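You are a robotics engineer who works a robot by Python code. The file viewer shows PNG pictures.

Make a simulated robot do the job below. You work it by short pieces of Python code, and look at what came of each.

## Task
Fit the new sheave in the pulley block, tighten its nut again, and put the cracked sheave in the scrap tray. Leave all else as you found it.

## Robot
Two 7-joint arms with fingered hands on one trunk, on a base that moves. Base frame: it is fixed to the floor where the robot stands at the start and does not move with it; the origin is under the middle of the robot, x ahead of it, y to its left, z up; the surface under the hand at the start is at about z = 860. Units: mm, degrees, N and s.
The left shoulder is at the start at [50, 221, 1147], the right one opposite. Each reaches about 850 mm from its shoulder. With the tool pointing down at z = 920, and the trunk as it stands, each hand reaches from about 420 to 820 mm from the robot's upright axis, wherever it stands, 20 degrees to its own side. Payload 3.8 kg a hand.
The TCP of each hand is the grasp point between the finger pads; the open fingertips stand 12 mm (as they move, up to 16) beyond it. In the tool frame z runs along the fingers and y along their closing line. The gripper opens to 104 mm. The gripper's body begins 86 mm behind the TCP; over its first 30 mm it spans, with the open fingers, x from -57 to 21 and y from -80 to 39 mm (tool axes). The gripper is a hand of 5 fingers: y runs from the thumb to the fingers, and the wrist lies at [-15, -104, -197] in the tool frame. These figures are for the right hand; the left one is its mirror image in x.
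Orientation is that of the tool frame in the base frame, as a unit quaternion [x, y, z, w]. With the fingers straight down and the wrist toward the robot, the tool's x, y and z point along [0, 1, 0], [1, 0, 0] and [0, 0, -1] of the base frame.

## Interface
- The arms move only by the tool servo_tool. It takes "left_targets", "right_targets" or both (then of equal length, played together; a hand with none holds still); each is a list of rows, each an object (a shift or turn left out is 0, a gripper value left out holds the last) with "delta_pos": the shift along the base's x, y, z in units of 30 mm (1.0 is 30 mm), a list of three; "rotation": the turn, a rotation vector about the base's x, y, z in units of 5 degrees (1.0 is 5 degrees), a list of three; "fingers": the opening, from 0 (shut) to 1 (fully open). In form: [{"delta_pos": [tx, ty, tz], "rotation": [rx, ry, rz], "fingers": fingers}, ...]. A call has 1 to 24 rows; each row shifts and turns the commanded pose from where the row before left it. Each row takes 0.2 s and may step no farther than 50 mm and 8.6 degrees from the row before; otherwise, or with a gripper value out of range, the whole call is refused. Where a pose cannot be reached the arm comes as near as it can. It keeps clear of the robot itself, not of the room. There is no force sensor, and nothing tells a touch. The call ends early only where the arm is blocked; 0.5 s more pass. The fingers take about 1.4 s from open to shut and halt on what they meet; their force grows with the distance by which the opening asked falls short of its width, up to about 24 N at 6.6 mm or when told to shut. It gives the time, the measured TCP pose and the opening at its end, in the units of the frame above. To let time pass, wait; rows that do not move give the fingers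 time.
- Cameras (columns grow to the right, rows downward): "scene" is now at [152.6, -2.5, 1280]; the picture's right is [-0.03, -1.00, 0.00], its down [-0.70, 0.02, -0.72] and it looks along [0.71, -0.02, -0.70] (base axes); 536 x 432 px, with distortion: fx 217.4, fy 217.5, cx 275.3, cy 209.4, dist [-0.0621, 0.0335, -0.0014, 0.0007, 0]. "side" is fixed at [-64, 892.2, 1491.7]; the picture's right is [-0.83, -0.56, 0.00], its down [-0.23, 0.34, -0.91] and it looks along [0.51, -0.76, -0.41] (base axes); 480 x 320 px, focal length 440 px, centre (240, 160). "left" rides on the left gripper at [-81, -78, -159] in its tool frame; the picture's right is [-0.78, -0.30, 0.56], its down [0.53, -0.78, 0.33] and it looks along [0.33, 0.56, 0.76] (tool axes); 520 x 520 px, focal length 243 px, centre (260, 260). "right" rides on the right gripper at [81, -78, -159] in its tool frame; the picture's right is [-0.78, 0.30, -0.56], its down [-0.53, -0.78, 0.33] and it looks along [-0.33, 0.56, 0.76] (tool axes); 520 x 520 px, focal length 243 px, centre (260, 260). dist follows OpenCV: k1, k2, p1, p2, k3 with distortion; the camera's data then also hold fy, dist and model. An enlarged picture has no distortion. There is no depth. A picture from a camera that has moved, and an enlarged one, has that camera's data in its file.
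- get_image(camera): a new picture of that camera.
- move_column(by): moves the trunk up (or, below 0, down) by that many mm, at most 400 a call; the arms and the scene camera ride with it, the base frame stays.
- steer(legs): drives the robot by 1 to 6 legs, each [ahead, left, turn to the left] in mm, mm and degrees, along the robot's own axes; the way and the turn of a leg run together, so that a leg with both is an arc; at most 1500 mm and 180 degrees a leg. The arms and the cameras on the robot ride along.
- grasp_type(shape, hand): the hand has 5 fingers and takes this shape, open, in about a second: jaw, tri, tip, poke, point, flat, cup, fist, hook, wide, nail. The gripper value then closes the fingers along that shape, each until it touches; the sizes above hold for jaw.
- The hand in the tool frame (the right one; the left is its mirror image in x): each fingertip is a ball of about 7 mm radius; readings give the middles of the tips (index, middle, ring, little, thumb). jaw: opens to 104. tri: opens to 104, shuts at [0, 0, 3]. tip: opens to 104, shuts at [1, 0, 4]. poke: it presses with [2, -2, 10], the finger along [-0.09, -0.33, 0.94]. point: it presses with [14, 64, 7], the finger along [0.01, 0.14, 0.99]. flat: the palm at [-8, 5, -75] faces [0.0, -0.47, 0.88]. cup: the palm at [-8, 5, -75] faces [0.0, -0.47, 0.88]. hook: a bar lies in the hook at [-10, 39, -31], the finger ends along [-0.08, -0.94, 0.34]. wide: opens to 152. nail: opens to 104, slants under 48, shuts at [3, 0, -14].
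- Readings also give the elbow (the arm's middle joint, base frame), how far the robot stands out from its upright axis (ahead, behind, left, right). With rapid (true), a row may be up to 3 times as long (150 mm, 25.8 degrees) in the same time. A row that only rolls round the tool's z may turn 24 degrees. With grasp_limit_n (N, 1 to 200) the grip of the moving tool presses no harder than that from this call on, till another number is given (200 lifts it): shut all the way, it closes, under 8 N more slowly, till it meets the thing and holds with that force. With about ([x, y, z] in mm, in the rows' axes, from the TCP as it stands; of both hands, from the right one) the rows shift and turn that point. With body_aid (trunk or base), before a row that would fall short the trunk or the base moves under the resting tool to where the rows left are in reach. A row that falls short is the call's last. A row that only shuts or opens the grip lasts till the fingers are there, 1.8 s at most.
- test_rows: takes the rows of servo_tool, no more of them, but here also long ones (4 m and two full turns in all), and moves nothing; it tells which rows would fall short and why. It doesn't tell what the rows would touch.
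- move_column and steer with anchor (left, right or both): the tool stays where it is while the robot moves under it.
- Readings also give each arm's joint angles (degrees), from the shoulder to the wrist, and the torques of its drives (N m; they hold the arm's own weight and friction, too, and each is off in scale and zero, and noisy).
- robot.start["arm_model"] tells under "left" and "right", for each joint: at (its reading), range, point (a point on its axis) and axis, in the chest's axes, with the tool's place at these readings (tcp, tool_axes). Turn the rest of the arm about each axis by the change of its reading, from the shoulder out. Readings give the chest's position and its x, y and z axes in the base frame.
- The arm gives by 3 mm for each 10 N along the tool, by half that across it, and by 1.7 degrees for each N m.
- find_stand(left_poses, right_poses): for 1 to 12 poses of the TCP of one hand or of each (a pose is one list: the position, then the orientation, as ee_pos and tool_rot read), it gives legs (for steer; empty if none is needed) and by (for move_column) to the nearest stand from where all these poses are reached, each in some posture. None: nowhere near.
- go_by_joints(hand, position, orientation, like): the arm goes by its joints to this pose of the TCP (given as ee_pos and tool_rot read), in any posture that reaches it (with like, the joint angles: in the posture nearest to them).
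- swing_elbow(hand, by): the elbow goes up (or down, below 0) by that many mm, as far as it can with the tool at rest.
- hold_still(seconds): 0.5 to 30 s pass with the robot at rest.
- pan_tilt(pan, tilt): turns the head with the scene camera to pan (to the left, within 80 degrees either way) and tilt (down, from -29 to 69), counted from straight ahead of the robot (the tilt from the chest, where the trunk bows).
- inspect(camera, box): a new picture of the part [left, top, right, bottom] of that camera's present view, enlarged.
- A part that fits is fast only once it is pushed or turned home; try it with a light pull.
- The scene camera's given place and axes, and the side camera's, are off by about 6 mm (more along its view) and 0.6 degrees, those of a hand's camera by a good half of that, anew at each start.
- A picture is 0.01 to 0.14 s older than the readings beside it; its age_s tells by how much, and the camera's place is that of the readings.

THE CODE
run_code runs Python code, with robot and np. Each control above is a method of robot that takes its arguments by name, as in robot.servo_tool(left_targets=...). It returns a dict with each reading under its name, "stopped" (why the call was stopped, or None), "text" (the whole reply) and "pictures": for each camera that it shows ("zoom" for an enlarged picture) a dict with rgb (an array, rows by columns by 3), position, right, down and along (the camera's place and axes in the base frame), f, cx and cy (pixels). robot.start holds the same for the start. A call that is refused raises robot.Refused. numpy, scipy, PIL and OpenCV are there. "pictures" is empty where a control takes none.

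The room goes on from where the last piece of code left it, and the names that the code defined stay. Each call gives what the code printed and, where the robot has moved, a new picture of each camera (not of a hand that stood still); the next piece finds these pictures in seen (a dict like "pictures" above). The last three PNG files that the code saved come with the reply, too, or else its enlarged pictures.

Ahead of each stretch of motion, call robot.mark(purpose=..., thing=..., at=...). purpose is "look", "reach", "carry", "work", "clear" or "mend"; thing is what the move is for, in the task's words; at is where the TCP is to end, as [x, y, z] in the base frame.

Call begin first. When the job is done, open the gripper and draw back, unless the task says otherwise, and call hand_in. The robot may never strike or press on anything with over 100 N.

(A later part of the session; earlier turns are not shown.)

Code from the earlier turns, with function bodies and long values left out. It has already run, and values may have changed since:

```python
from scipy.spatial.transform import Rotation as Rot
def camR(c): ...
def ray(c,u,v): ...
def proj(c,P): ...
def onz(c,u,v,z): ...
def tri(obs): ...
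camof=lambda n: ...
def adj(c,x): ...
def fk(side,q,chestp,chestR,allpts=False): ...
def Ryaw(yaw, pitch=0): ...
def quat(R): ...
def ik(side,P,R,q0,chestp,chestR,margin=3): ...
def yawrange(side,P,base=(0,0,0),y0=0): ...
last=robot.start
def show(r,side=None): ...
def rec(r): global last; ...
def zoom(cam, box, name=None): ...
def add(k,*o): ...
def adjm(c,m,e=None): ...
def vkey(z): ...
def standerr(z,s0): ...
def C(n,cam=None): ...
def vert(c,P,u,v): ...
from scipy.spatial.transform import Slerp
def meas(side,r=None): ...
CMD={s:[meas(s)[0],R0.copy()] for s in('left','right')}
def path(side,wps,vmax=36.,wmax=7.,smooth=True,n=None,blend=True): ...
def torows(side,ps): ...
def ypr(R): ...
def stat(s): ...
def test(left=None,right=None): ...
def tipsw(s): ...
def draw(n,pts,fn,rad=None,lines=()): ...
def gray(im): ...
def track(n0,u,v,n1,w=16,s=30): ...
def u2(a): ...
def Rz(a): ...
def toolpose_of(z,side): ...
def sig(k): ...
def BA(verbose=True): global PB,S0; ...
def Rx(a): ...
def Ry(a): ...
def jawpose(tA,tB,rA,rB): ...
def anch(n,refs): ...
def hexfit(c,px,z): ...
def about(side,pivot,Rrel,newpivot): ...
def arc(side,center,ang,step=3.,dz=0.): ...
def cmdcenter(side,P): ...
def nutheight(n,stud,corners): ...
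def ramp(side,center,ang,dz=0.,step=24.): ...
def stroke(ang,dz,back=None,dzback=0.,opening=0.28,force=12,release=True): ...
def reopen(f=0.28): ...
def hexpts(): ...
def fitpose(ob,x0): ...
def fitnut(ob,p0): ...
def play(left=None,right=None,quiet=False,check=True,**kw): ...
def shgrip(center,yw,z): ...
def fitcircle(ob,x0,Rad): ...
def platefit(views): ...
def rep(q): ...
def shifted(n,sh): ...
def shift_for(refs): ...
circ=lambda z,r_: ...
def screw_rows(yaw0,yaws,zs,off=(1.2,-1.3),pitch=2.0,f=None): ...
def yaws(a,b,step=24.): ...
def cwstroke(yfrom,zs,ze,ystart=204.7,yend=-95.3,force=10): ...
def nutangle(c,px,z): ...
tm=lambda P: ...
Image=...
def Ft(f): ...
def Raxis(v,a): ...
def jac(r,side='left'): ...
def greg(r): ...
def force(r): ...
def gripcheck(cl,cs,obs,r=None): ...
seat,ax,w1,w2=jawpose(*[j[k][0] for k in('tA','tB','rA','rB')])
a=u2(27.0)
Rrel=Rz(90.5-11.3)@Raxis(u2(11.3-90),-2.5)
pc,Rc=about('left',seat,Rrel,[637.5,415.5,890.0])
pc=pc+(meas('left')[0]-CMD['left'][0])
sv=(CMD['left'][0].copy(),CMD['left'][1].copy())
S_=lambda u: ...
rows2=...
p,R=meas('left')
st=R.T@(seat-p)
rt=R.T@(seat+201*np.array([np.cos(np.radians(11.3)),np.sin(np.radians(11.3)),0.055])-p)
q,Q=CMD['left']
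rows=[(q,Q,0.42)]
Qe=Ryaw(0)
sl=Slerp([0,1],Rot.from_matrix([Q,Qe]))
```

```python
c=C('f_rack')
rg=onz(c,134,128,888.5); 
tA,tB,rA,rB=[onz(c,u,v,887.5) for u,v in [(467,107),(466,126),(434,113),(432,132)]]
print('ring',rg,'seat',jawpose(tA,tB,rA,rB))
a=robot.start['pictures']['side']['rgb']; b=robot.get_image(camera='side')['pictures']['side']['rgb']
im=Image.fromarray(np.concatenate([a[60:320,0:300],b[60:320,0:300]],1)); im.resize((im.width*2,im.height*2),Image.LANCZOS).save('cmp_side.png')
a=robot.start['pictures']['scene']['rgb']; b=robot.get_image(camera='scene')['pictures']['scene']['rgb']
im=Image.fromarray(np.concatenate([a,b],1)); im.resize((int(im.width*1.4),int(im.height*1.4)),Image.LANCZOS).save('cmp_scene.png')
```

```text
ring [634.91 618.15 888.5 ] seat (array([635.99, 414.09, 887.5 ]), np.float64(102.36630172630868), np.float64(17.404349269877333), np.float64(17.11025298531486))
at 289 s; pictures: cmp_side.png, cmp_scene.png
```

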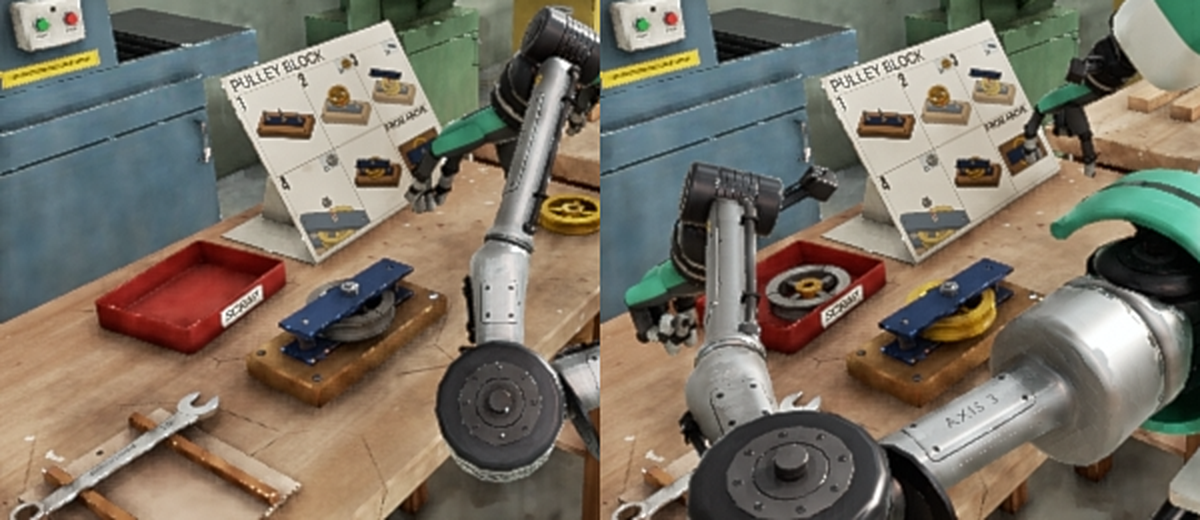

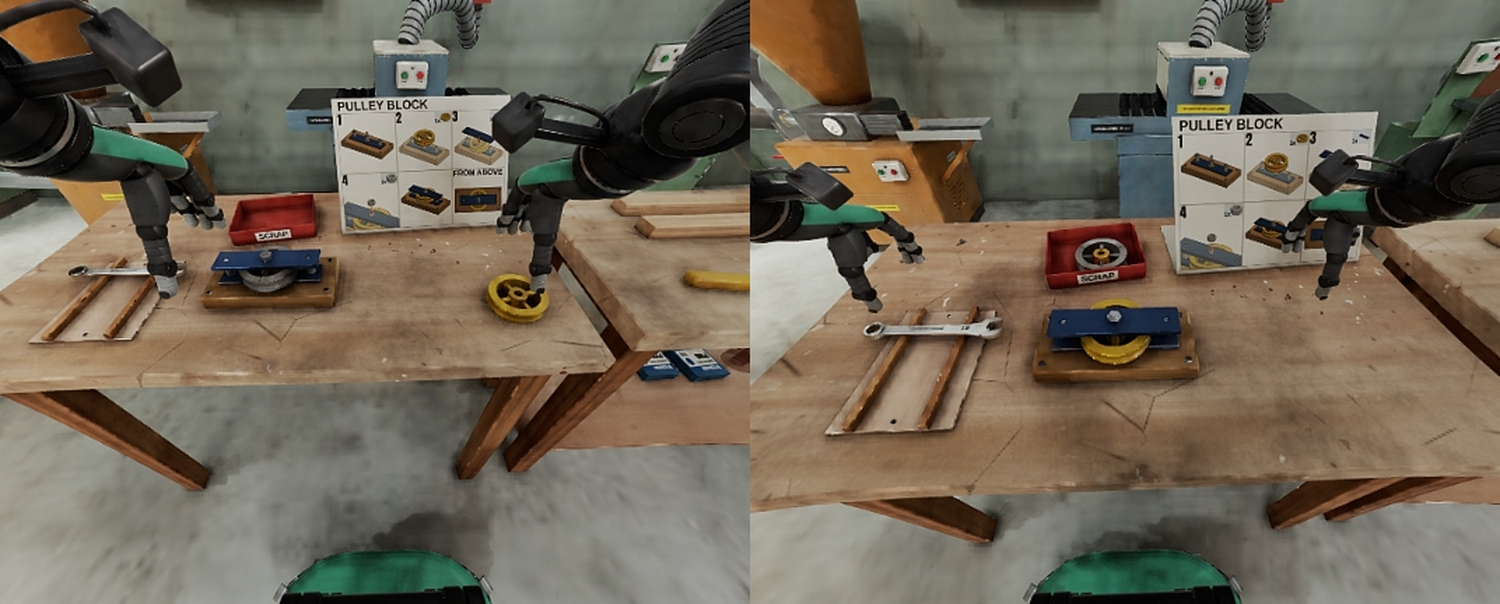

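Request:
hand_in()

```text
Handed in.
```

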